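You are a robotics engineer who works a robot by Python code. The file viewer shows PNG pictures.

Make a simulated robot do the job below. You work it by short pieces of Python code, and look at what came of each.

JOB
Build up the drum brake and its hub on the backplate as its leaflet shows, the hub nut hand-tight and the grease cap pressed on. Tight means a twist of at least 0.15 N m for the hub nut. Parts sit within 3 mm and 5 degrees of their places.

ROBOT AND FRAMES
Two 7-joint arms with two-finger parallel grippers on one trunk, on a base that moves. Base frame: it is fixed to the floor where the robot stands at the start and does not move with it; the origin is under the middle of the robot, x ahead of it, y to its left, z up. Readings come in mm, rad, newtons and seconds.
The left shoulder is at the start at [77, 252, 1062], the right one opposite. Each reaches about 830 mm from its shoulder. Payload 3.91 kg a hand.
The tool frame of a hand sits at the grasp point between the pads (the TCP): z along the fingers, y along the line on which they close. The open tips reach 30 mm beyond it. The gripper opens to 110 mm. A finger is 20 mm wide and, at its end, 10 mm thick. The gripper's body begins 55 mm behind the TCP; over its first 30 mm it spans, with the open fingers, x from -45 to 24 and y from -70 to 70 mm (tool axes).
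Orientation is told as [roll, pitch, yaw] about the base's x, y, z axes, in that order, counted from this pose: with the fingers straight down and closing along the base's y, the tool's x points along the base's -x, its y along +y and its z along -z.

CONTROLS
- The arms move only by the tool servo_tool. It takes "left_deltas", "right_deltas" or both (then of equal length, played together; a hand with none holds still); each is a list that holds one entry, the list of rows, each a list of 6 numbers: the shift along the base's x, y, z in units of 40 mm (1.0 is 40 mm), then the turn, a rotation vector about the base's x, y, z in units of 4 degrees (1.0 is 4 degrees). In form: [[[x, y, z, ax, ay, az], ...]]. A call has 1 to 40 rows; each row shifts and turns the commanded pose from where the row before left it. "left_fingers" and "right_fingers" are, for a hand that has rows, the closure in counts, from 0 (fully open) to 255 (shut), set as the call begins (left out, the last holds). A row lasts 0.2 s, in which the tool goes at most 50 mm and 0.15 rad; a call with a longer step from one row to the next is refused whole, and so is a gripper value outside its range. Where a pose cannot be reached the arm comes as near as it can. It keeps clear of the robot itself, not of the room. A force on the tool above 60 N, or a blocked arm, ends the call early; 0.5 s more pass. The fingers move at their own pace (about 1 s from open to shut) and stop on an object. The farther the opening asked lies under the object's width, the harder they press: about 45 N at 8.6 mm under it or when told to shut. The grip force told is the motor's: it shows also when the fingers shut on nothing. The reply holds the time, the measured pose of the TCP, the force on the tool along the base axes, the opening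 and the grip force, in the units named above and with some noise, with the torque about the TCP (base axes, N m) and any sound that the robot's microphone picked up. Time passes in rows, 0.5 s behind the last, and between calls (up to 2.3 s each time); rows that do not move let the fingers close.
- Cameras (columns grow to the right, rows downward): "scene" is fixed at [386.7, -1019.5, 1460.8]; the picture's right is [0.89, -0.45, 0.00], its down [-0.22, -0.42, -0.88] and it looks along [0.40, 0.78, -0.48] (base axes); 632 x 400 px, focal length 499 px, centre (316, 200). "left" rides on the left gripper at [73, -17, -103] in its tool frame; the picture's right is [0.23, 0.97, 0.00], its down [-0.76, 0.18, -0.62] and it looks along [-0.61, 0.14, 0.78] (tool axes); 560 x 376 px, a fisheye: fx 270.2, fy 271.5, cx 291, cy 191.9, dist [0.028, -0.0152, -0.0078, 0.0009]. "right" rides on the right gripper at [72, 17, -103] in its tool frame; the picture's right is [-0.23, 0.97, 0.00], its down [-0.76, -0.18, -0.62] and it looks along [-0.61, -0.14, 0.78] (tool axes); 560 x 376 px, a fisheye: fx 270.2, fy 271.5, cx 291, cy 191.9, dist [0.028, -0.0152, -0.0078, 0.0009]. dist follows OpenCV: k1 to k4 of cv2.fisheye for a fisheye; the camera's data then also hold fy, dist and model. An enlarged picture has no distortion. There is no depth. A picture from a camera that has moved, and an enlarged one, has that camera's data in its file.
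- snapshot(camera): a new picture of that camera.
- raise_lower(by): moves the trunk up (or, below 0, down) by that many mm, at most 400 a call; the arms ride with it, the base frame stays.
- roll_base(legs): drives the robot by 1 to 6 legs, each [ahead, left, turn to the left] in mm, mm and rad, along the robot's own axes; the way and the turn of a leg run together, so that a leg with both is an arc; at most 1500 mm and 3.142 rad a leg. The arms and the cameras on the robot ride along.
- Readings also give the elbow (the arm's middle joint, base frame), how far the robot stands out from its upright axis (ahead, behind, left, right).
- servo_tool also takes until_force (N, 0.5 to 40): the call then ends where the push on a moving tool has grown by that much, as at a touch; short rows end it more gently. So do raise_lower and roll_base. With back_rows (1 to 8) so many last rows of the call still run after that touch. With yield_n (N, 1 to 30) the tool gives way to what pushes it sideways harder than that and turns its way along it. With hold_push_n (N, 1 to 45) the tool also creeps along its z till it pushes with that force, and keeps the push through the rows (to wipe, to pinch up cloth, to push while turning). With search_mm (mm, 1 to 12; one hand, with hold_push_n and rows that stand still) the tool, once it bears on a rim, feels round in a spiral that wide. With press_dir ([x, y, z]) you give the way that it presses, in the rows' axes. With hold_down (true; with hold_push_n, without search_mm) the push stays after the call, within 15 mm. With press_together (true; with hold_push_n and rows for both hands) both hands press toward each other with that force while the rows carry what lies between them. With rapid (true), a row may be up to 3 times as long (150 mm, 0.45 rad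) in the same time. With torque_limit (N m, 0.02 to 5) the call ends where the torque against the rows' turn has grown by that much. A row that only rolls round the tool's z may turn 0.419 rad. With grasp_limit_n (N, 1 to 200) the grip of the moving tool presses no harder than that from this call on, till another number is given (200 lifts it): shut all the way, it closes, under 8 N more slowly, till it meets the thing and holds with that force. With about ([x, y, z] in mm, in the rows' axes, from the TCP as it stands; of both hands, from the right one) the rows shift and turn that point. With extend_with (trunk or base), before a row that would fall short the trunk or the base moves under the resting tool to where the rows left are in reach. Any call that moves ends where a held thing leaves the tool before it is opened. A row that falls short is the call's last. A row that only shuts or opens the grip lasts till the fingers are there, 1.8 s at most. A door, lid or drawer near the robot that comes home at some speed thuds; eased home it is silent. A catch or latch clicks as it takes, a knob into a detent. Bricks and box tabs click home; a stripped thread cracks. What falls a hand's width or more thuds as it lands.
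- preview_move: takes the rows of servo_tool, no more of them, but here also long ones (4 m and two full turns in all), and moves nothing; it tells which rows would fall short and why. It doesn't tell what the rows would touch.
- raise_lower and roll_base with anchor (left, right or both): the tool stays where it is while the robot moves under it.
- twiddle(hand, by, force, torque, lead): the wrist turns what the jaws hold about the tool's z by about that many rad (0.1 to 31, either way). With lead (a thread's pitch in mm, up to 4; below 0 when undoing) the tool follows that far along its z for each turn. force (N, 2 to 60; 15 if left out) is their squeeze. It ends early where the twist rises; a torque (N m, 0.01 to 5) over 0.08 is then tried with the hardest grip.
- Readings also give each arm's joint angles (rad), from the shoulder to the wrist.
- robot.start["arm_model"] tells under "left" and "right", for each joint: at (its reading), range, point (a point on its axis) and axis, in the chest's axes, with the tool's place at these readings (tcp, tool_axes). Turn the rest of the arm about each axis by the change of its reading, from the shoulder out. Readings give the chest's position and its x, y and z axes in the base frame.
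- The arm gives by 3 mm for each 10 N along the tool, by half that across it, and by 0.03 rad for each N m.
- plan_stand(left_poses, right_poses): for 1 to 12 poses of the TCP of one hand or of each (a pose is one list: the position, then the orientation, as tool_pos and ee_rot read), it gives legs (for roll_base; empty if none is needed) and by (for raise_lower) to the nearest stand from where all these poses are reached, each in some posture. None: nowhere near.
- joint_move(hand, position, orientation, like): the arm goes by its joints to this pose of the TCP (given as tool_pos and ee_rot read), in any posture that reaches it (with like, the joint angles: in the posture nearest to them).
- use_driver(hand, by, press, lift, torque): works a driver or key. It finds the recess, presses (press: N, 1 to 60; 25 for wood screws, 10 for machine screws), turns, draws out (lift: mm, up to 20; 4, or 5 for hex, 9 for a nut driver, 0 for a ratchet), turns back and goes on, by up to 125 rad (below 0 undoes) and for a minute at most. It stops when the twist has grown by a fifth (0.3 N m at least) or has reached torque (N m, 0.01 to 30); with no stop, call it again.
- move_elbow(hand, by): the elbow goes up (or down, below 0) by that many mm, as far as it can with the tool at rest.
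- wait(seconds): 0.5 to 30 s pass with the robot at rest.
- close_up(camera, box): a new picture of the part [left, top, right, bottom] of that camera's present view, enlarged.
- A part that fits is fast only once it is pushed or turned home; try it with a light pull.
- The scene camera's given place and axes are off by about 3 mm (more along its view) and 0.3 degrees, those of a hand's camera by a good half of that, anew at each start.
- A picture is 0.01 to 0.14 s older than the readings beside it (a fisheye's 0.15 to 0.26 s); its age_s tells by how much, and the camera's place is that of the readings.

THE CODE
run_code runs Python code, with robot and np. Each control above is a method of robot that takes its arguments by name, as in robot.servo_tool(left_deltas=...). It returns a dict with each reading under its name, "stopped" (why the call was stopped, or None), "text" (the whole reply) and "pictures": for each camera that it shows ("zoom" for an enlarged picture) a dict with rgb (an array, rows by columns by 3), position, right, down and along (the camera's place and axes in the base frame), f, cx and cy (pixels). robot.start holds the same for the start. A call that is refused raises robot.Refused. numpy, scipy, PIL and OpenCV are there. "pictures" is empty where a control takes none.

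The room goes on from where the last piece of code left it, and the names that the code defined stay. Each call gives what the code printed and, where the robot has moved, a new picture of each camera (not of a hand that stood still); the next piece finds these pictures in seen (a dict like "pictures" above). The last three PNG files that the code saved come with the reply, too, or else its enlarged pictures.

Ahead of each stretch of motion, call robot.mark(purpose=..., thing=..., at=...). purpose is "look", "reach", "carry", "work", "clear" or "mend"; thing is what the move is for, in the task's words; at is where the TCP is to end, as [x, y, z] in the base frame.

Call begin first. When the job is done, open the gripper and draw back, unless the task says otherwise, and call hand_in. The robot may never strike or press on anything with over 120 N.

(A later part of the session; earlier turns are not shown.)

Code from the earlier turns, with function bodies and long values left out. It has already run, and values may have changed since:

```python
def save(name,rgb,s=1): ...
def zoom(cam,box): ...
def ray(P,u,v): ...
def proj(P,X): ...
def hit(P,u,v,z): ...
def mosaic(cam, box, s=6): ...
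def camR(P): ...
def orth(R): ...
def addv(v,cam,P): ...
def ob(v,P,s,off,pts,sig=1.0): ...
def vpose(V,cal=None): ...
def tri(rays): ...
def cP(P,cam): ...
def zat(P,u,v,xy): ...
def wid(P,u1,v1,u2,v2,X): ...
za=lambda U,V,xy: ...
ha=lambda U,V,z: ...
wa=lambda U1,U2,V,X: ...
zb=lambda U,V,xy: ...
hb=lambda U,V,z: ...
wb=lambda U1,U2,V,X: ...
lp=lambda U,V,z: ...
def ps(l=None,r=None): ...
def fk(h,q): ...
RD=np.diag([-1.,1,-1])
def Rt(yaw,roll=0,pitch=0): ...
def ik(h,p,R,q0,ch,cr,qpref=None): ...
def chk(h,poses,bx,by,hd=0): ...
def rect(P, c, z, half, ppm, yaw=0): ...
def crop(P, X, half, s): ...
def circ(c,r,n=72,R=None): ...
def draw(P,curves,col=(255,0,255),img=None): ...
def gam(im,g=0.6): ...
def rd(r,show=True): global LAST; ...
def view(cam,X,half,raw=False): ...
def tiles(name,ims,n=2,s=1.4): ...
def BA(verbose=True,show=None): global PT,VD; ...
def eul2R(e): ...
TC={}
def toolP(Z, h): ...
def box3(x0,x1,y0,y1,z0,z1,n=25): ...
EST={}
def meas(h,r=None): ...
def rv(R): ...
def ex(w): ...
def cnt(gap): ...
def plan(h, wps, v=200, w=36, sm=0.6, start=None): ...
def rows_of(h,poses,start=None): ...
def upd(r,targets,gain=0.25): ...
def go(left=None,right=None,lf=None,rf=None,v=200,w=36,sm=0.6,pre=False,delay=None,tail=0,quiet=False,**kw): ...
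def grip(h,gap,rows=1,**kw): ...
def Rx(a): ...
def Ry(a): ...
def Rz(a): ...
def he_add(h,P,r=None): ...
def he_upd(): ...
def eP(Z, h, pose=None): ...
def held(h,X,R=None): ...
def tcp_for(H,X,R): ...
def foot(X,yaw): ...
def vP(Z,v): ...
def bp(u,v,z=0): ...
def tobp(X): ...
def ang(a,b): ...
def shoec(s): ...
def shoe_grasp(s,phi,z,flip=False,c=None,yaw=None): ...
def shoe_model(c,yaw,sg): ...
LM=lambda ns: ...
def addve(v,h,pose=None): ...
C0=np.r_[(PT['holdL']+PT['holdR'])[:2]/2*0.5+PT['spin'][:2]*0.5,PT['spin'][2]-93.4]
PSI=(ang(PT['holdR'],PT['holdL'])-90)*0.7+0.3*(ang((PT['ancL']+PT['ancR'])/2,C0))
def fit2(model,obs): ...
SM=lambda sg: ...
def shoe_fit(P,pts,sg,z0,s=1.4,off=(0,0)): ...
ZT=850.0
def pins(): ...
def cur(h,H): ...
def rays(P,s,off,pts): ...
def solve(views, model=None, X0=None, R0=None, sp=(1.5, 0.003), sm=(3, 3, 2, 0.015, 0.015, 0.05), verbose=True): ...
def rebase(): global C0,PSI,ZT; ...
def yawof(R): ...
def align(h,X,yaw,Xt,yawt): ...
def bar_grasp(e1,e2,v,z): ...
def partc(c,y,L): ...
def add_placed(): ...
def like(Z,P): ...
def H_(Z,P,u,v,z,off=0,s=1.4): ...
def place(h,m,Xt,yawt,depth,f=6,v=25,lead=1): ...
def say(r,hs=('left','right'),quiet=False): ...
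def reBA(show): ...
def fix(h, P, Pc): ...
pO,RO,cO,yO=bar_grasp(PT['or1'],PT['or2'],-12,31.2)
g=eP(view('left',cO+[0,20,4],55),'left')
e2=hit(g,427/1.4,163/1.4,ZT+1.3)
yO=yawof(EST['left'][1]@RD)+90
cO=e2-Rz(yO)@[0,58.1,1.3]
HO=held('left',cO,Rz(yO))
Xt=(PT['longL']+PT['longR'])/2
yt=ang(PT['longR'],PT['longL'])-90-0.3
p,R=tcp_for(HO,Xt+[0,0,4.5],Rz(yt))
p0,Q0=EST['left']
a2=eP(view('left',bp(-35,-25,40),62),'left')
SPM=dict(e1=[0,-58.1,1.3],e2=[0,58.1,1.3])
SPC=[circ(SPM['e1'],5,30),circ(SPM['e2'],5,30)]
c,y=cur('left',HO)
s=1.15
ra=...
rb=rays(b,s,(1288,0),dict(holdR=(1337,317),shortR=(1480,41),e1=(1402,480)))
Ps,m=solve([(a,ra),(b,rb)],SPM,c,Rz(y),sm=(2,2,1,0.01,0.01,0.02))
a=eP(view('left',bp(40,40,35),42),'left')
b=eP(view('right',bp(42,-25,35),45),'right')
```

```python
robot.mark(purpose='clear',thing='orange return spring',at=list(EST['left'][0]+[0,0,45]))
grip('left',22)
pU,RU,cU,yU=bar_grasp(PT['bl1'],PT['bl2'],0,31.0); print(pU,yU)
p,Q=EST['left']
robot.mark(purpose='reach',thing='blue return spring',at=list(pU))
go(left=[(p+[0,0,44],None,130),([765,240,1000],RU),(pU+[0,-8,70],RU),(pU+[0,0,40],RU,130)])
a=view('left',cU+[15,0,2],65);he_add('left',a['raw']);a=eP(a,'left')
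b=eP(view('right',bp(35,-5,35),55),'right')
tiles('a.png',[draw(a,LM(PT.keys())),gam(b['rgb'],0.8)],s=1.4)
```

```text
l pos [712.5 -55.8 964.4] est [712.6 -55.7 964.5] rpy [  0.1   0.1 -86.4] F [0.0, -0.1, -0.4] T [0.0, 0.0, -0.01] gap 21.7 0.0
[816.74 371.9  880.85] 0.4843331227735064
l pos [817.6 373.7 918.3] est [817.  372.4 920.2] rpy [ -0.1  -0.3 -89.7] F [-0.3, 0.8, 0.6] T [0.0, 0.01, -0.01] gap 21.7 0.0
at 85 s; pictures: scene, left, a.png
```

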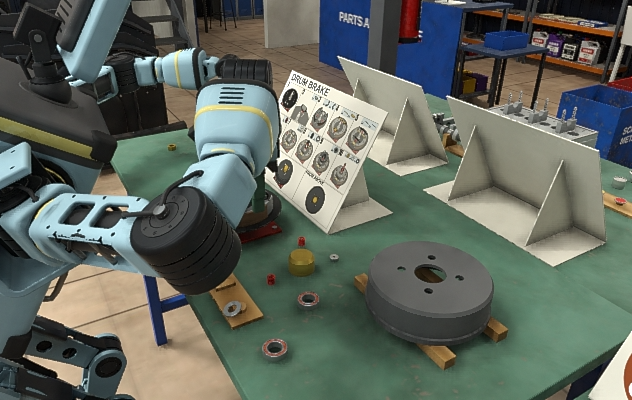

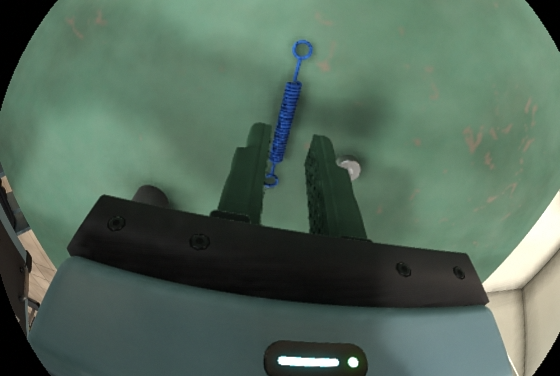

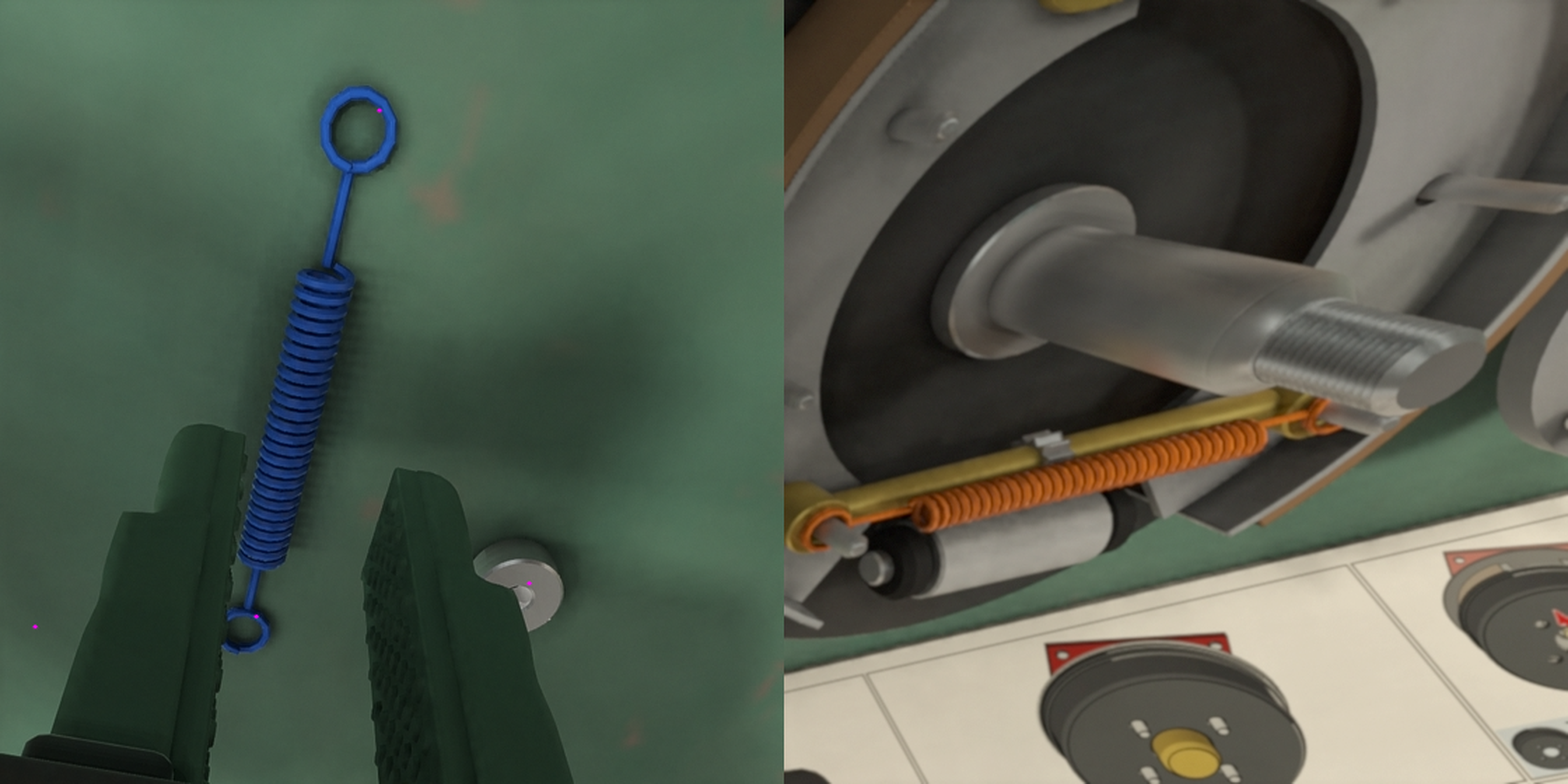

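```python
print(a['position'],cP(a['raw'],'left')['position'])
ra=rays(a,1.4,(0,0),dict(bl2=(359,130),bl1=(245,630),cupL=(519,596)))
Ps,_=solve([(a,ra)],sp=(2.5,0.003)); fix('left',a,Ps[0]); print(EST['left'][0])
```

```text
[ 800.48  442.93 1022.4 ] [ 801.84  445.07 1018.78]
 rms 0.75 [] cam corr [ 2.1  2.9 -1.5  0.9 -0.6 -2.4]
 fix left [ 2.01  2.96 -1.53]
[818.97 375.31 918.68]
at 85 s; pictures: none, as the robot has not moved
```

```python
go(left=[(pU+[0,0,20],RU),(pU+[0,0,0.2],RU)],v=25,sm=0.3,until_force=4)
grip('left',0)
g=eP(view('left',cU+[0,15,4],50),'left')
tiles('a.png',[draw(g,[circ(PT['bl2'],4.6,30),circ(PT['bl1'],4.6,30)])],n=1)
```

```text
l pos [815.6 369.6 881.5] est [816.5 371.3 881.2] rpy [  0.   -0.3 -89.7] F [0.0, 0.1, 0.1] T [0.04, 0.02, 0.0] gap 21.7 0.1
l pos [815.4 369.7 881.4] est [816.2 370.9 881.2] rpy [ -0.1  -0.2 -89.2] F [-0.4, 0.1, -0.9] T [-0.01, 0.0, 0.01] gap 8.5 30.3
at 89 s; pictures: scene, left, a.png
```

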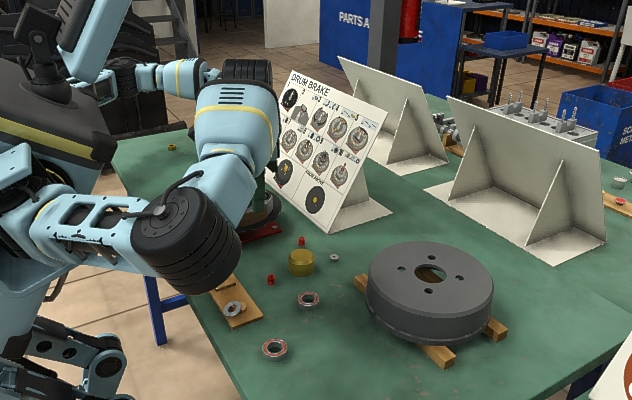

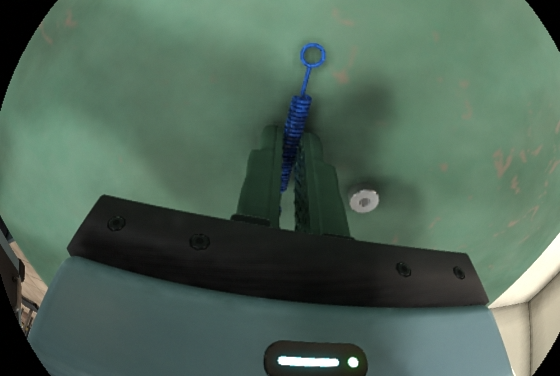

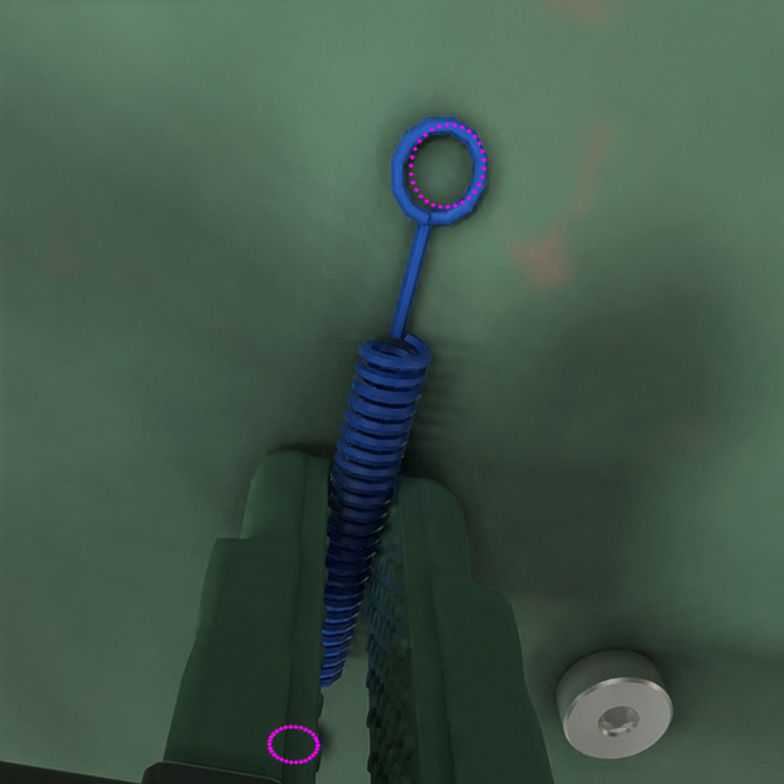

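```python
e2=hit(g,440/1.4,172/1.4,ZT+1.3); print(held('left',e2)[0])
yU=yawof(EST['left'][1]@RD)+90; cU=e2-Rz(yU)@[0,50,1.3]
HU=held('left',cU,Rz(yU))
Xt=(PT['shortL']+PT['shortR'])/2; yt=ang(PT['shortR'],PT['shortL'])-90-0.3
p,R=tcp_for(HU,Xt+[0,0,5.5],Rz(yt)); print(p)
p0,Q0=EST['left']
robot.mark(purpose='carry',thing='blue return spring',at=list(p-[0,0,19]))
go(left=[(p0+[0,0,60],None,160),([730,255,1000],R),([622,70,1002],R),(p+[0,5,30],R),(p,R,80)])
a=eP(view('left',bp(-52,30,35),40),'left'); a2=eP(view('left',bp(5,0,50),62),'left'); b=eP(view('right',bp(-45,-40,35),42),'right')
BLM=dict(e1=[0,-50,1.3],e2=[0,50,1.3]); BLC=[circ(BLM['e1'],5,30),circ(BLM['e2'],5,30)]
c,y=cur('left',HU)
tiles('a.png',[draw(x,partc(c,y,BLC),(0,255,255),draw(x,LM(PT.keys()),img=gam(x['rgb'],0.8))) for x in (a,a2,b)],n=3,s=1.15)
```

```text
[50.59 -0.15 29.99]
[620.49 -49.82 968.52]
l pos [619.8 -51.2 969.2] est [620.3 -50.2 968.7] rpy [  0.   -0.1 -86.3] F [0.3, 0.9, -0.2] T [0.01, 0.02, -0.01] gap 8.5 29.9
at 93 s; pictures: scene, left, a.png
```

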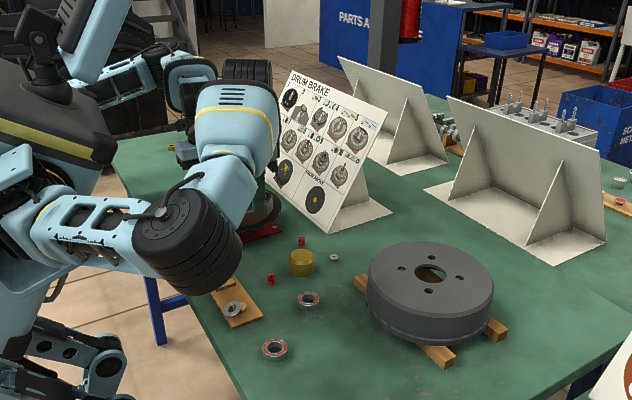

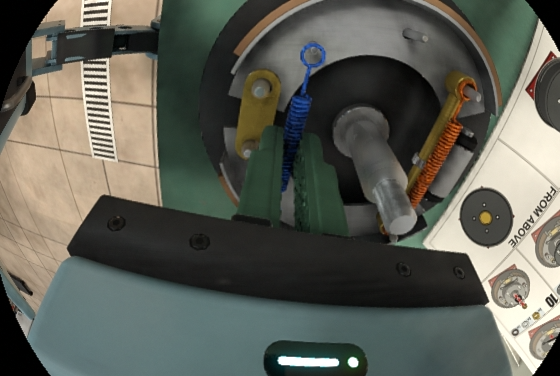

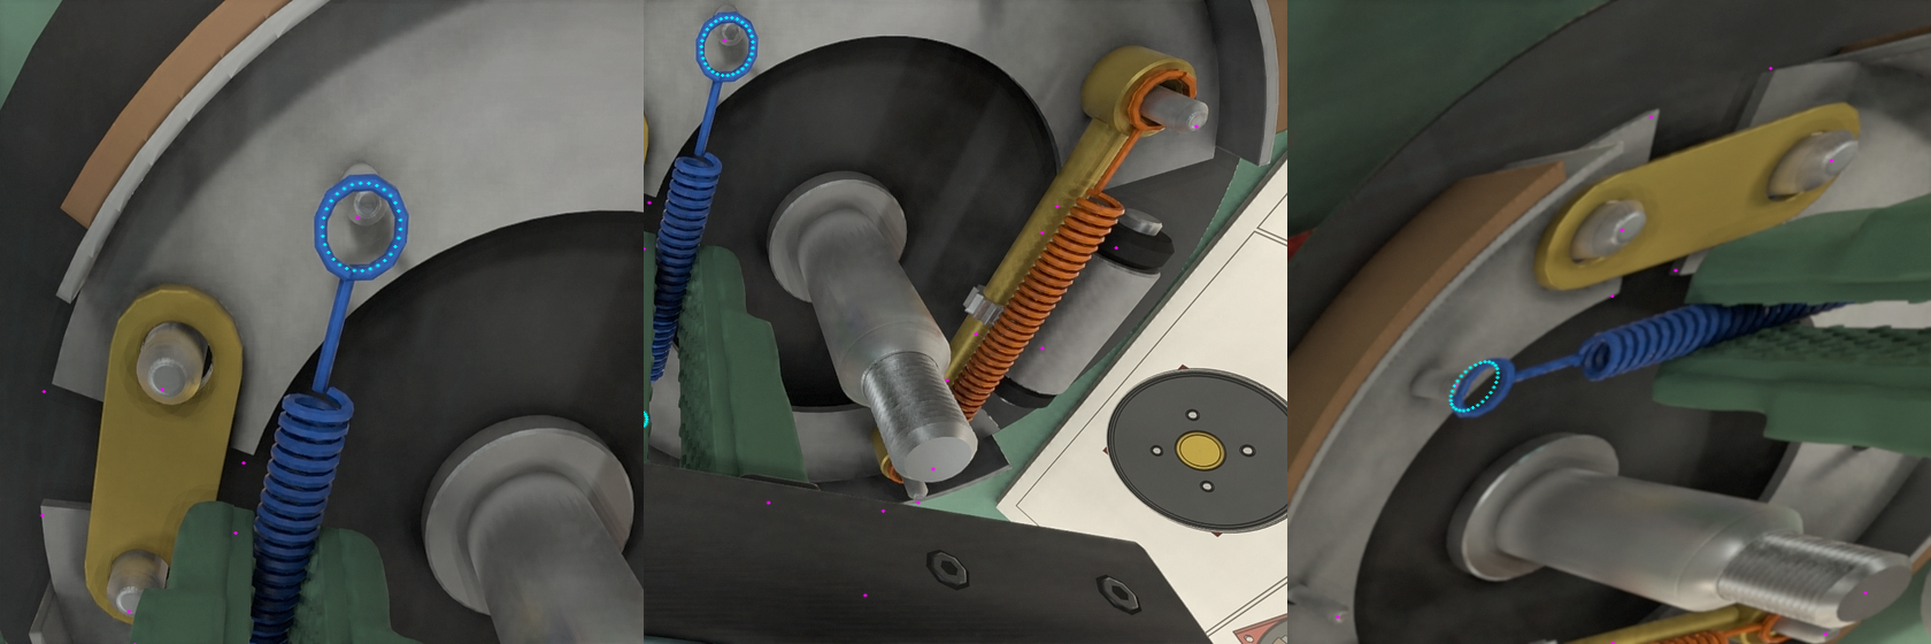

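```python
ra=rays(a,s,(0,0),dict(e2=(361,227),shortL=(367,205),ancL=(166,379),ancR=(129,601)))+rays(a2,s,(644,0),dict(spin=(939,459),longL=(1199,117),longR=(919,495)))
rb=rays(b,s,(1288,0),dict(holdR=(1337,619),ancR=(1629,228),ancL=(1840,159),spin=(1873,596),e1=(1483,387)))
Ps,m=solve([(a,ra),(b,rb)],BLM,c,Rz(y),sm=(2,2,1,0.01,0.01,0.02))
print(tobp(m[0]+m[1]@BLM['e1']),tobp(m[0]+m[1]@BLM['e2']))
place('left',m,(PT['shortL']+PT['shortR'])/2,ang(PT['shortR'],PT['shortL'])-90,24,f=4)
a=eP(view('left',bp(-52,25,22),42),'left'); b=eP(view('right',bp(-50,-25,22),42),'right');tiles('a.png',[gam(a['rgb']),gam(b['rgb'])],s=1.1)
```

```text
rms 0.83 [('shortL', [-2.3, -0.2]), ('holdR', [2.0, -0.2])] cam corr [-0.6 -1.4  1.1 -0.7 -2.7  0.4  0.2  0.7 -1.8 -0.9 -1.2  1.3]
 part at [619.69 -50.77 939.8 ] bp [-50.59  -1.87  39.15] rpy [-0.17 -0.    3.55] sd [ 0.3  0.3  0.7 10.6 10.   5.5]
[-50.8  -51.87  40.6 ] [-50.37  48.13  40.3 ]
 align shift [0.6  1.47 0.  ] turn 0.19
  ! left off target by [-1.02 -0.51  6.41] [-0.01 -0.01 -0.14]
l pos [619.9 -49.2 951.1] est [619.9 -49.2 951.1] rpy [  0.   -0.1 -86.5] F [0.2, -0.2, 0.4] T [0.03, 0.04, 0.03] gap 8.5 29.9
  t 95.2 ["stopped in row 8 (left hand): the force on the tool changed by as much as was asked; the commanded pose now lies on the row's line, as far along as the tool got"]
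 went down 17.6
at 95 s; pictures: scene, left, a.png
```

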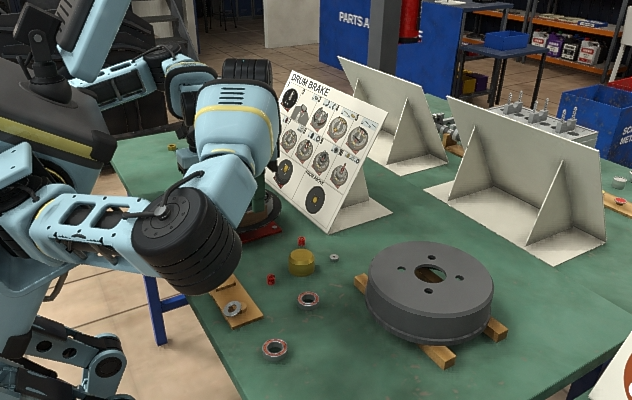

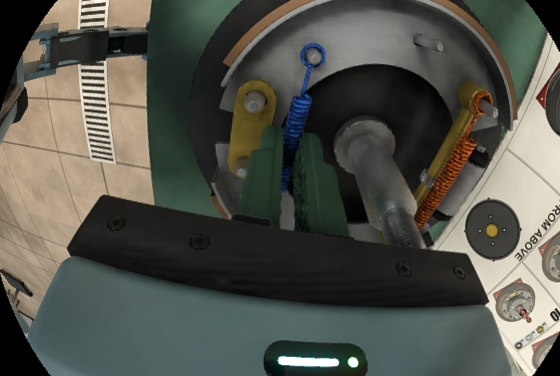

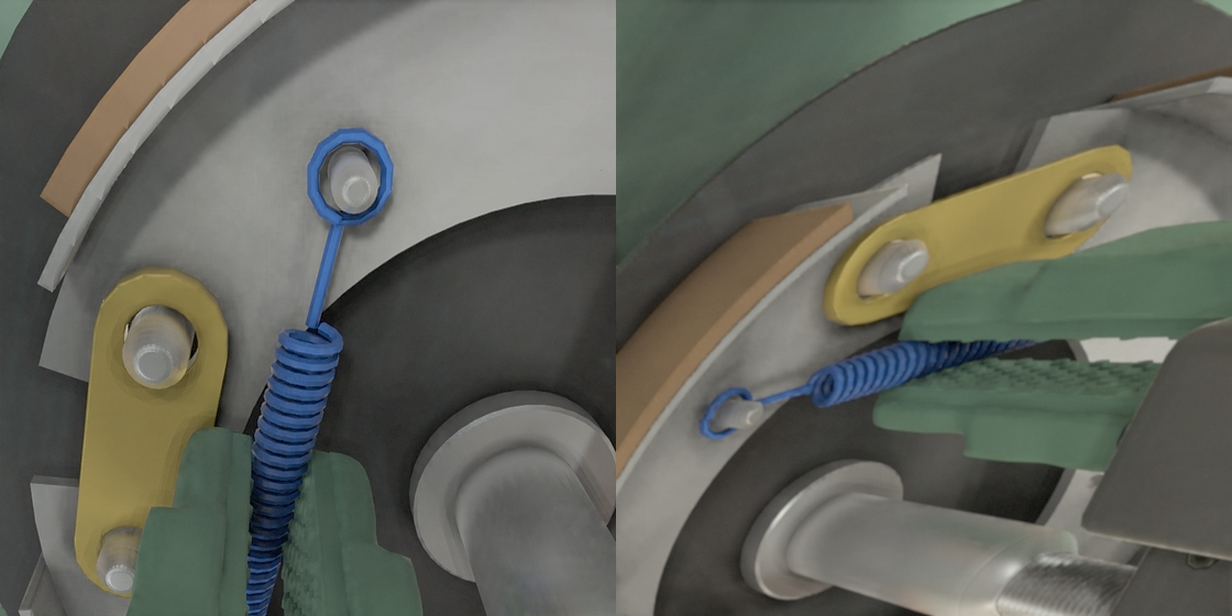

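```python
for n in ['Aanc','Ahold','Aia','Ait','Along','Aoa','Ashort','Banc','Bhold','Bia','Bit','Blong','Boa','Bshort','or1','or2','bl1','bl2','eye1','eye2','lk1','lk2']: PT.pop(n,None)
from scipy import ndimage as ndi
def findc(P,c,radii,search=4.0,ppm=8,w=None):
    # centre of concentric circles (r) at height c[2], by radial gradient
    half=max(radii)+search+2; im=rect(P,c,c[2],half,ppm).astype(np.float32)
    im=ndi.gaussian_filter(im,(1.2,1.2,0)); gy,gx=np.gradient(im,axis=(0,1)); n=im.shape[0]
    t=np.linspace(0,2*np.pi,90,endpoint=False); best=None
    def score(du,dv):
        tot=0
        for r in radii:
            U=n/2-.5+du[...,None]*ppm+r*ppm*np.cos(t); V=n/2-.5+dv[...,None]*ppm+r*ppm*np.sin(t); g=0
            for k in range(3):
                g=g+(ndi.map_coordinates(gx[...,k],[V,U],order=1)*np.cos(t)+ndi.map_coordinates(gy[...,k],[V,U],order=1)*np.sin(t))**2
            tot=tot+np.sqrt(np.sqrt(g)).mean(-1)
        return tot
    du,dv=np.meshgrid(*[np.arange(-search,search+.01,0.25)]*2); S=score(du,dv); i=np.unravel_index(S.argmax(),S.shape); u0,v0=du[i],dv[i]
    du,dv=np.meshgrid(u0+np.arange(-.3,.31,0.05),v0+np.arange(-.3,.31,0.05)); S=score(du,dv); i=np.unravel_index(S.argmax(),S.shape)
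    return np.array([c[0]-dv[i],c[1]-du[i],c[2]])
RX=Rt(PSI-90)
robot.mark(purpose='clear',thing='blue return spring',at=list(EST['left'][0]+[0,0,55]))
grip('left',15)
p,Q=EST['left']
gS1=np.r_[PT['spr1'][:2],ZT+33]; gCL=np.r_[PT['cupL'][:2],ZT+31.7]
robot.mark(purpose='reach',thing='red hold-down spring',at=list(gS1))
go(left=[(p+[0,0,55],None,130),([628,60,1010],RX),(gCL+[-30,0,105],RX),(gCL+[0,0,42],RX,150)],right=[(gS1+[0,0,42],RX)],rf=34)
a=view('right',PT['spr1'],30);he_add('right',a['raw']);a=eP(a,'right')
c1=findc(a,PT['spr1'],[7.5,5.0]); print(c1-PT['spr1'])
sc=view('scene',bp(0,0,20),85)
tiles('a.png',[draw(a,[circ(c1,7.5,30),circ(c1,5,24)]),sc],s=1.2)
```

```text
l pos [620.1 -48.4 951.2] est [620.  -49.  951.1] rpy [  0.   -0.1 -86.5] F [-0.4, 0.4, 0.2] T [-0.01, 0.05, 0.01] gap 15.4 0.2
l pos [870.3 347.5 926.2] est [870.2 348.  924.2] rpy [  0.1   0.1 -86. ] F [0.1, 0.3, 0.0] T [0.0, 0.01, -0.01] gap 15.4 0.1
r pos [ 667.1 -287.1  926. ] est [ 666.8 -286.5  925.1] rpy [ -0.1  -0.2 -86.2] F [0.5, -0.7, 0.0] T [-0.03, 0.02, 0.02] gap 34.3 0.1
[-0.8   1.05  0.  ]
at 100 s; pictures: scene, right, left, a.png
```

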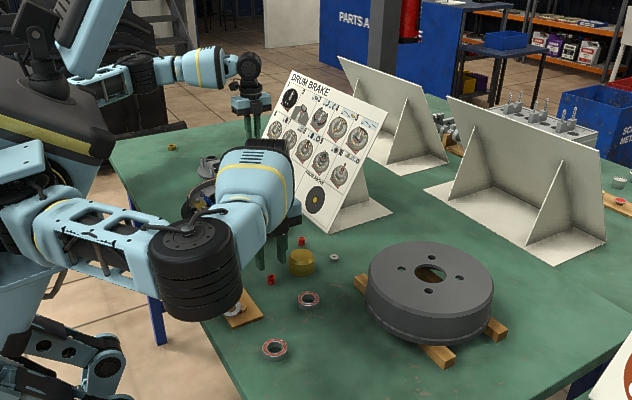

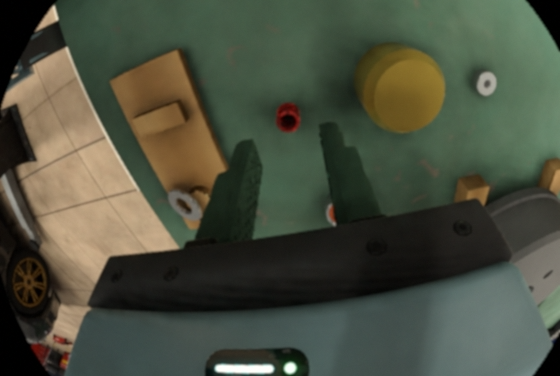

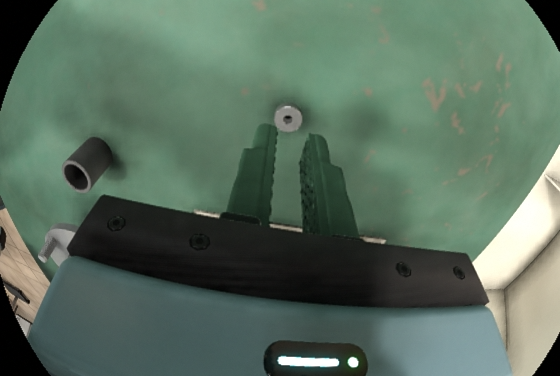

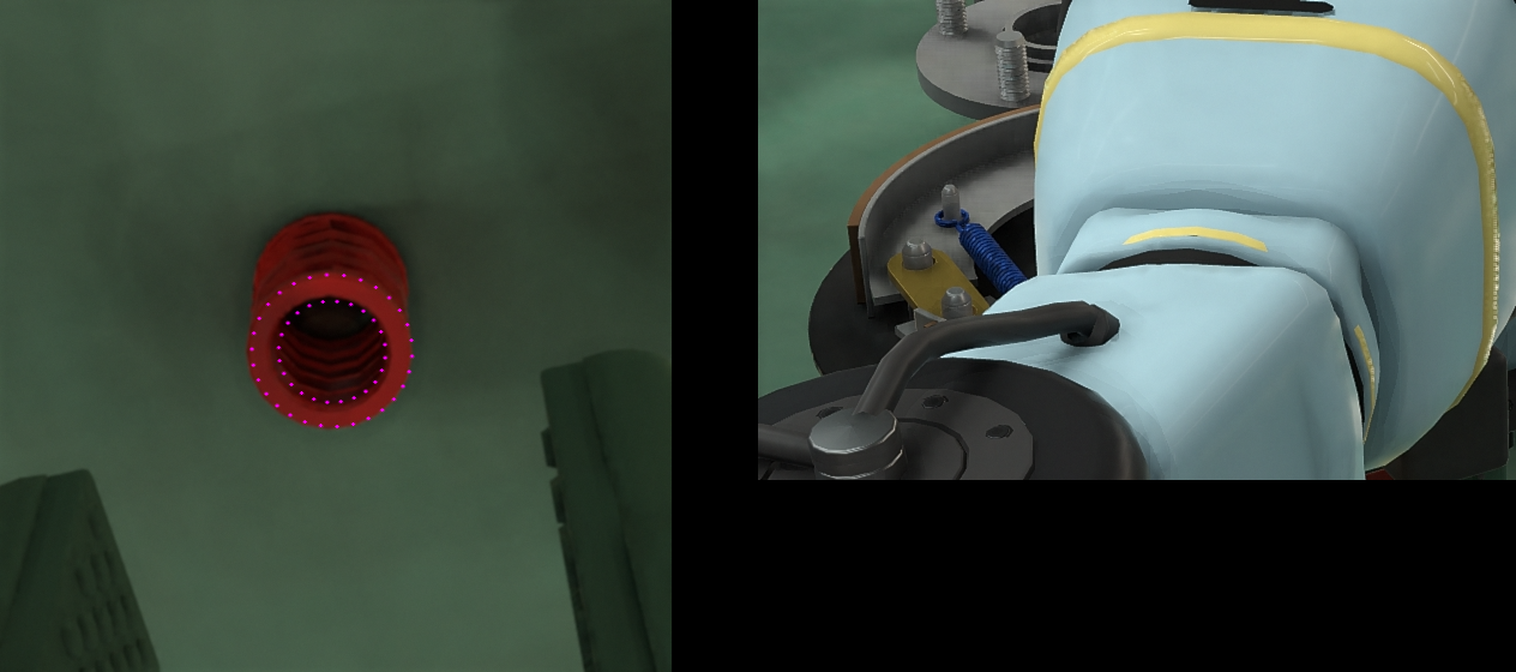

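```python
def pick_round(h,c,ztcp,radii,height,limit,R=None,v=100,search=2.0,op=None):
    # c: top centre; returns held transform of the part's bottom centre
    go(**{h:[([c[0],c[1],ztcp],R)]},v=v,sm=0.4,**({} if op is None else {h[0]+'f':op}))
    r=grip(h,0,grasp_limit_n=limit)
    p,Q=EST[h]; g=eP(view(h,c,max(radii)*1.6+8),h); c2=findc(g,[p[0],p[1],c[2]],radii,search)
    H=held(h,c2-[0,0,height]); print(' in hand',H[0]); 
    return H,draw(g,[circ(c2,x,30) for x in radii]),r[h+'_finger_gap']
HR,gi,gap=pick_round('right',c1,ZT+33,[7.5,5],15.8,12)
assert 12<gap<17
p,R=tcp_for(HR,PT['holdL']+[0,0,4],np.eye(3)); p0=EST['right'][0]
robot.mark(purpose='carry',thing='red hold-down spring',at=list(p-[0,0,27]))
go(right=[(p0+[0,10,90],None,170),([660,-130,1050],R),(p+[0,-12,76],R),(p,R,110)])
a=eP(view('right',PT['holdL']+[0,0,5],42),'right'); a2=eP(view('right',[705,165,915],60),'right')
c,_=cur('right',HR)
RC=[circ([0,0,15.8],7.5,30),circ([0,0,0],7.5,30)]
tiles('a.png',[gi]+[draw(x,partc(c,0,RC),(0,255,255),draw(x,LM(PT.keys()),img=gam(x['rgb'],0.8))) for x in (a,a2)],n=3,s=1.15)
```

```text
r pos [ 665.2 -285.5  882.7] est [ 665.8 -285.3  882.8] rpy [ -0.1  -0.2 -86.2] F [0.2, -0.5, 0.5] T [0.01, 0.02, -0.01] gap 34.3 0.1
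r pos [ 664.9 -285.4  882.5] est [ 665.5 -285.3  882.7] rpy [ -0.1  -0.2 -86.2] F [-0.2, -0.4, -0.3] T [0.0, 0.0, -0.02] gap 14.5 12.7
 in hand [-0.62 -0.76 32.91]
r pos [663.8  27.5 979.3] est [665.4  28.9 978.2] rpy [ -0.1  -0.2 -86.2] F [-0.1, 0.8, 0.4] T [0.0, 0.01, 0.07] gap 14.3 12.5
Traceback (most recent call last):
  File "code59", line 13, in <module>
    a=eP(view('right',PT['holdL']+[0,0,5],42),'right'); a2=eP(view('right',[705,165,915],60),'right')
                                                              ~~~~^^^^^^^^^^^^^^^^^^^^^^^^^^
  File "code15", line 10, in view
    Z=zoom(cam,box); Q=cP(Z,cam); Q['raw']=Z; Q['cam']=cam
  File "code2", line 8, in zoom
    return robot.close_up(camera=cam,box=[float(b) for b in box])['pictures']['zoom']
           ~~~~~~~~~~~~~~^^^^^^^^^^^^^^^^^^^^^^^^^^^^^^^^^^^^^^^^
Refused: -7.975250032485945 is not a number from 0 to 376
at 107 s; pictures: scene, right, 276_zoom.png, 279_zoom.png
```

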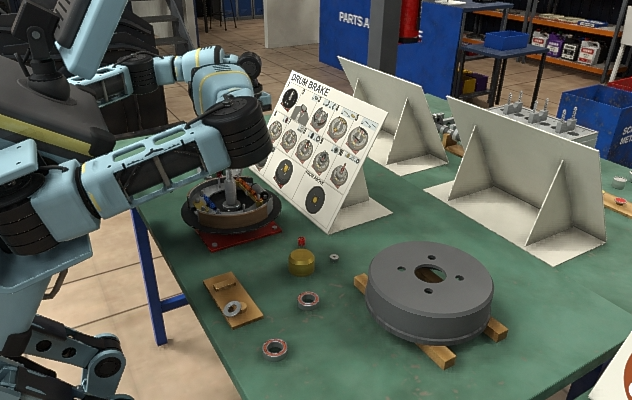

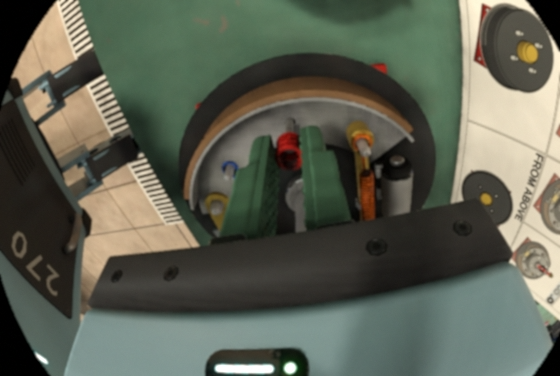

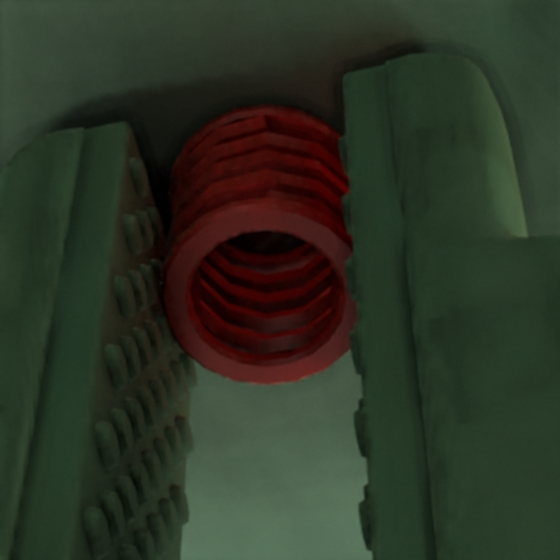

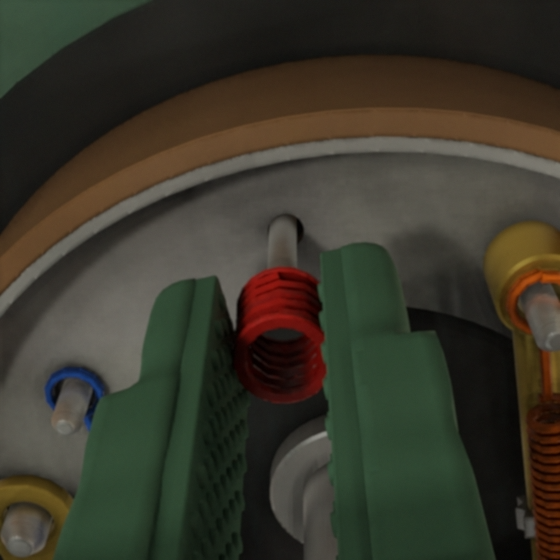

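```python
c,_=cur('right',HR)
ra=rays(a,1,(0,0),dict(shortL=(64,426),longL=(551,342),ancL=(19,546)))
Ps,_=solve([(a,ra)]); fix('right',a,Ps[0]); c,_=cur('right',HR); print(tobp(c),tobp(PT['holdL']))
sc=view('scene',PT['holdL']+[0,0,5],35)
tiles('a.png',[draw(Ps[0],partc(c,0,RC)+[circ(bp(0.3,74.2,17),2.5,16)],(0,255,255),draw(Ps[0],LM(PT.keys()))),draw(sc,partc(c,0,RC),(0,255,255),draw(sc,pins()))],s=1.2)
```

```text
rms 1.05 [('shortL', [-0.5, 2.3])] cam corr [ 0.8  0.1  1.5 -0.8  0.9  3.7]
 fix right [ 0.97 -0.05  1.56]
[ 0.45 73.78 46.18] [ 0.09 74.38 40.25]
Traceback (most recent call last):
  File "code60", line 5, in <module>
    tiles('a.png',[draw(Ps[0],partc(c,0,RC)+[circ(bp(0.3,74.2,17),2.5,16)],(0,255,255),draw(Ps[0],LM(PT.keys()))),draw(sc,partc(c,0,RC),(0,255,255),draw(sc,pins()))],s=1.2)
                                        ^^
NameError: name 'RC' is not defined
at 107 s; pictures: 282_zoom.png
```

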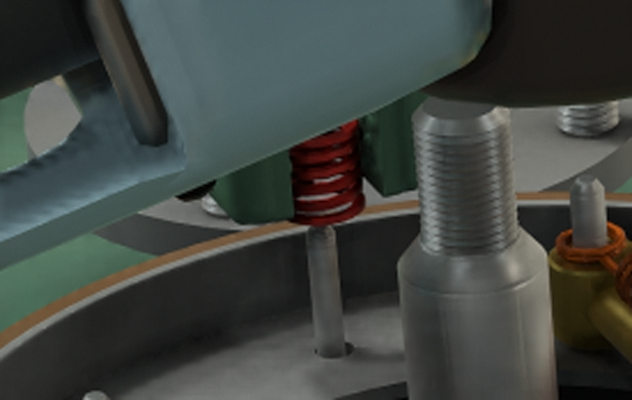

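```python
RC=[circ([0,0,15.8],7.5,30),circ([0,0,0],7.5,30)]
r=place('right',(c+[0.4,-0.1,0],np.eye(3)),PT['holdL'],0,33,f=4)
p,Q=EST['right']; zb_=(p+Q@HR[0])[2]-C0[2]; print('bottom at',zb_)
assert zb_<20
robot.mark(purpose='clear',thing='red hold-down spring',at=list(p+[0,0,95]))
grip('right',28)
gS2=np.r_[PT['spr2'][:2],ZT+33]
robot.mark(purpose='reach',thing='second red hold-down spring',at=list(gS2))
go(right=[(p+[0,0,60],None,140),([720,-10,1035],RX),(gS2+[-4,15,100],RX),(gS2+[0,0,42],RX,150)])
a=view('right',PT['spr2'],30);he_add('right',a['raw']);a=eP(a,'right')
c1=findc(a,PT['spr2'],[7.5,5.0]); print(c1-PT['spr2'])
sc=view('scene',bp(0,0,20),85)
tiles('a.png',[draw(a,[circ(c1,7.5,30),circ(c1,5,24)]),sc],s=1.0)
```

```text
align shift [-0.8   0.67  0.  ] turn 0.0
  ! right off target by [-0.88  1.03  4.66] [-0.03 -0.02 -0.22]
r pos [664.7  30.6 951.4] est [664.7  30.6 951.4] rpy [ -0.1  -0.2 -86.2] F [0.1, -1.5, 0.7] T [0.0, 0.01, 0.0] gap 14.3 12.5
  t 109.2 ["stopped in row 9 (right hand): the force on the tool changed by as much as was asked; the commanded pose now lies on the row's line, as far along as the tool got"]
 went down 28.3
bottom at 17.84485798509263
r pos [664.7  30.6 951.3] est [664.7  30.6 951.4] rpy [ -0.1  -0.2 -86.2] F [0.0, 0.0, 0.2] T [-0.02, 0.02, -0.02] gap 28.5 0.1
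r pos [ 780.3 -192.5  924.9] est [ 779.4 -190.5  924.9] rpy [  0.1   0.4 -86.1] F [0.5, -0.3, 0.1] T [-0.02, -0.01, -0.02] gap 28.5 0.1
[-2.8  1.   0. ]
at 113 s; pictures: scene, right, a.png
```

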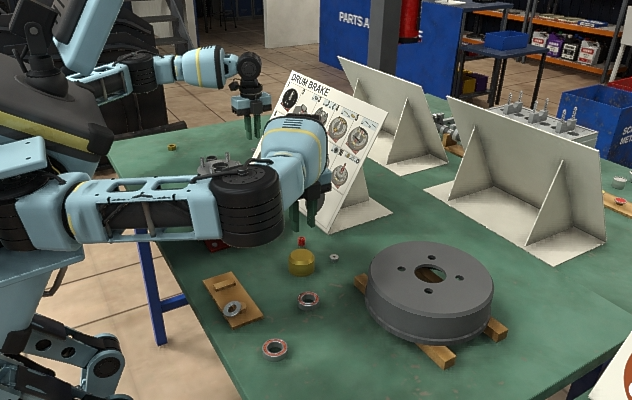

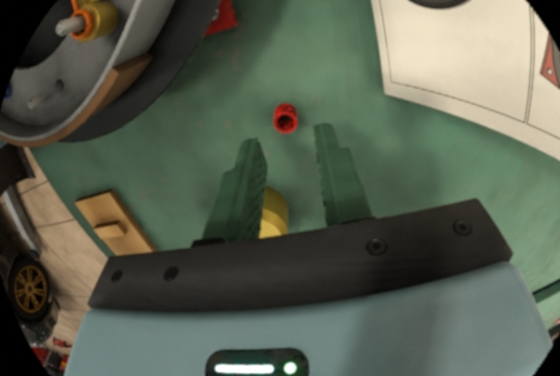

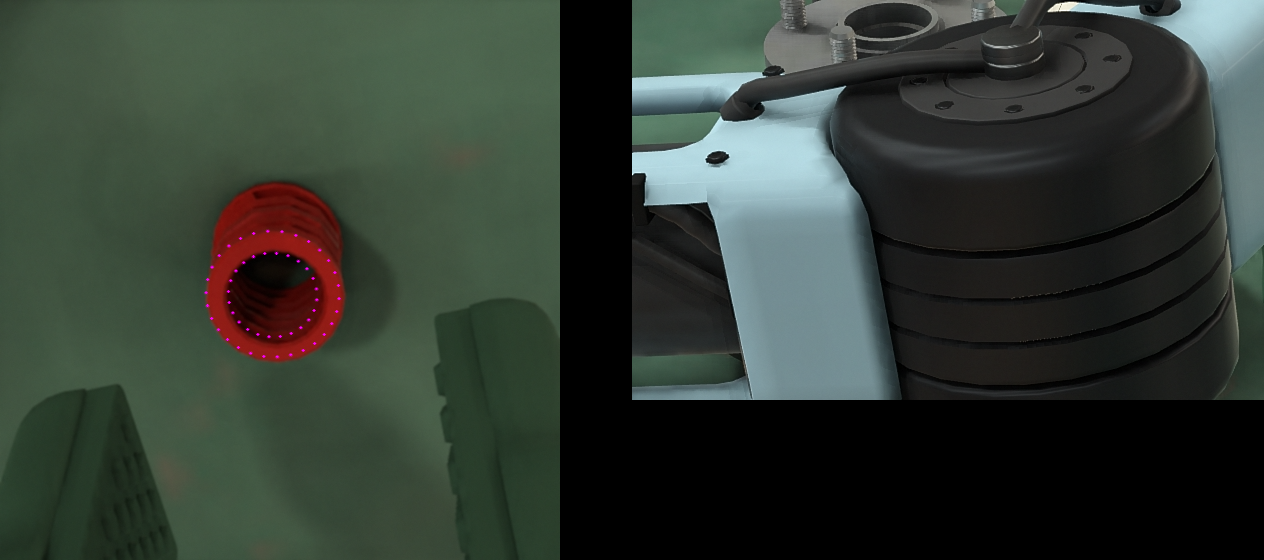

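```python
TC['right'][0][1]+=0.7
a=eP(a,'right'); c1=findc(a,PT['spr2'],[7.5,5.0])
HR,gi,gap=pick_round('right',c1,ZT+33,[7.5,5],15.8,12)
assert 12<gap<17
p,R=tcp_for(HR,PT['holdR']+[0,0,4],np.eye(3)); p0=EST['right'][0]
robot.mark(purpose='carry',thing='second red hold-down spring',at=list(p-[0,0,27]))
go(right=[(p0+[0,0,95],None,170),(p+[12,-8,24],R),(p,R,90)])
a=eP(view('right',bp(0,-50,35),48),'right'); sc=view('scene',PT['holdR']+[0,0,5],35)
c,_=cur('right',HR)
tiles('a.png',[draw(x,partc(c,0,RC),(0,255,255),draw(x,LM(PT.keys()),img=gam(x['rgb'],0.8))) for x in (a,sc)],s=1.3)
```

```text
r pos [ 777.1 -189.5  882.2] est [ 777.  -189.1  882.7] rpy [  0.1   0.4 -86.1] F [0.8, -0.6, -0.2] T [0.03, -0.01, -0.03] gap 28.5 0.0
r pos [ 777.1 -189.5  882.1] est [ 777.  -189.2  882.5] rpy [  0.1   0.4 -86.1] F [-0.3, 0.0, 0.4] T [0.0, -0.01, -0.01] gap 14.6 12.3
 in hand [-0.14  0.01 32.82]
r pos [ 676.4 -118.2  976.7] est [ 675.4 -119.4  977.7] rpy [  0.2   0.4 -86.1] F [0.4, 0.2, -0.4] T [0.01, 0.01, -0.03] gap 14.6 12.2
at 118 s; pictures: scene, right, a.png
```

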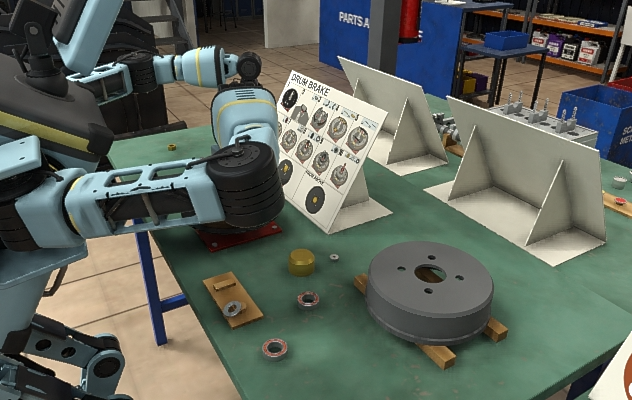

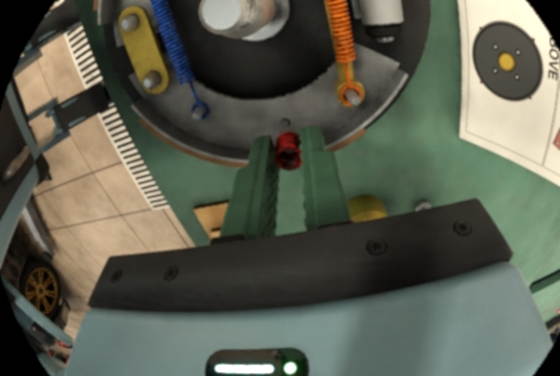

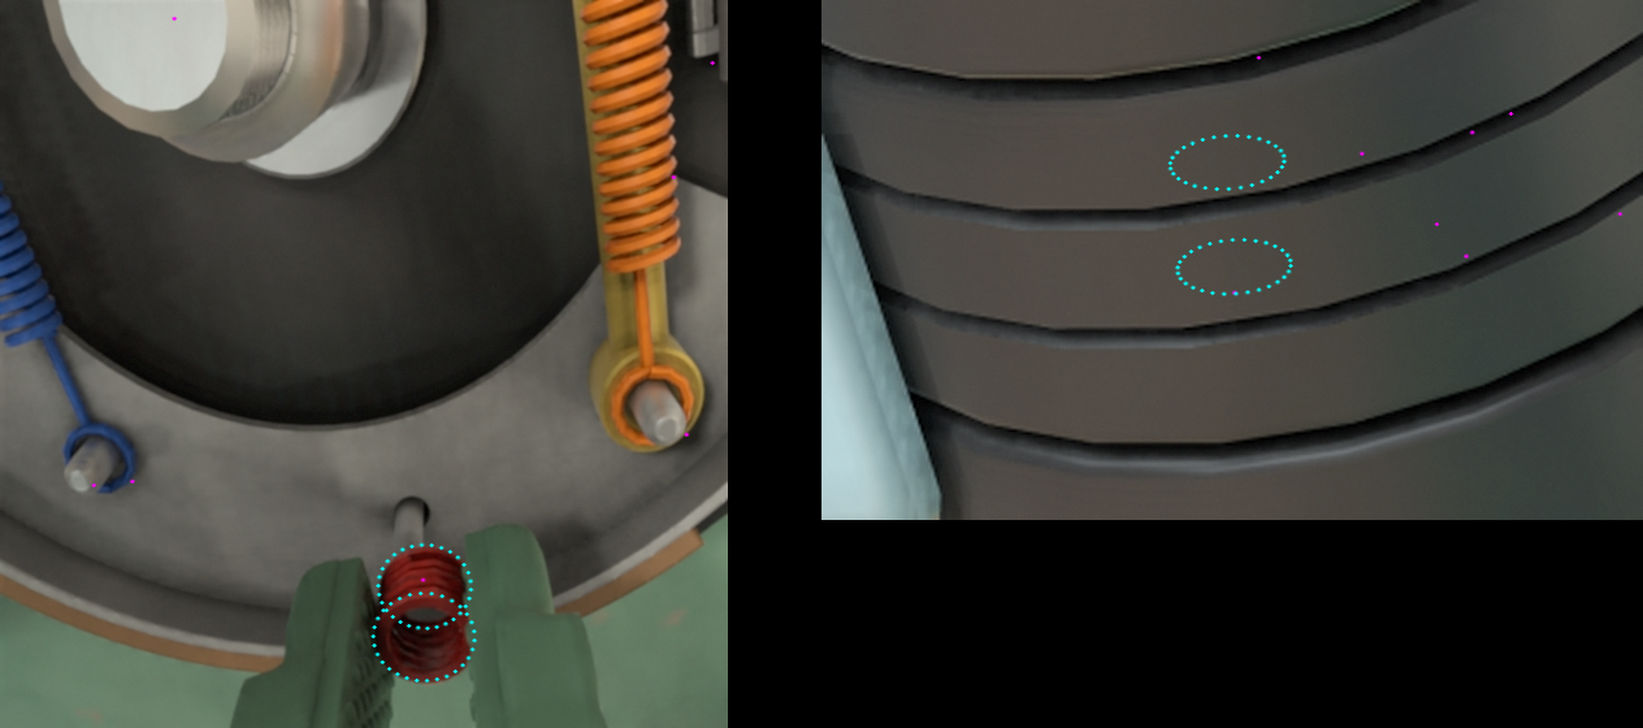

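```python
PT['holdRb']=np.r_[PT['holdR'][:2],C0[2]+17]; PT['holdLb']=np.r_[PT['holdL'][:2],C0[2]+17]
ra=rays(a,1.3,(0,0),dict(shortR=(79,479),longR=(671,427),holdRb=(409.5,513)))
Ps,_=solve([(a,ra)],sp=(2,0.003)); fix('right',a,Ps[0]); c,_=cur('right',HR); print(tobp(c),tobp(PT['holdR']))
r=place('right',(c,np.eye(3)),PT['holdR'],0,32,f=4)
p,Q=EST['right']; zb_=(p+Q@HR[0])[2]-C0[2]; print('bottom at',zb_)
assert zb_<20
al=view('left',PT['cupL'],30);he_add('left',al['raw']);al=eP(al,'left')
cl=findc(al,PT['cupL'],[9.3,3.5]); print(cl-PT['cupL'])
a=eP(view('right',bp(0,-60,25),40),'right')
tiles('a.png',[gam(a['rgb'],0.8),draw(al,[circ(cl,9.3,30),circ(cl,3.5,24)])],s=1.0)
```

```text
rms 0.44 [] cam corr [ 2.1 -1.2  0.4 -0.8 -0.7  0.2]
 fix right [ 2.2  -1.3   0.44]
[  2.69 -75.48  44.7 ] [  0.18 -74.4   40.6 ]
 align shift [-2.57  0.91  0.  ] turn 0.0
  ! right off target by [-2.06 -0.03  3.93] [ 0.18 -0.07  0.01]
r pos [ 673.  -119.8  950.1] est [ 673.  -119.8  950.1] rpy [  0.2   0.4 -86.1] F [-0.4, 0.0, 0.3] T [-0.01, -0.02, -0.01] gap 14.6 12.5
  t 120.9 ["stopped in row 10 (right hand): the force on the tool changed by as much as was asked; the commanded pose now lies on the row's line, as far along as the tool got"]
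 went down 28.1
bottom at 16.63581931387671
[-0.1  -2.95  0.  ]
at 121 s; pictures: scene, right, a.png
```

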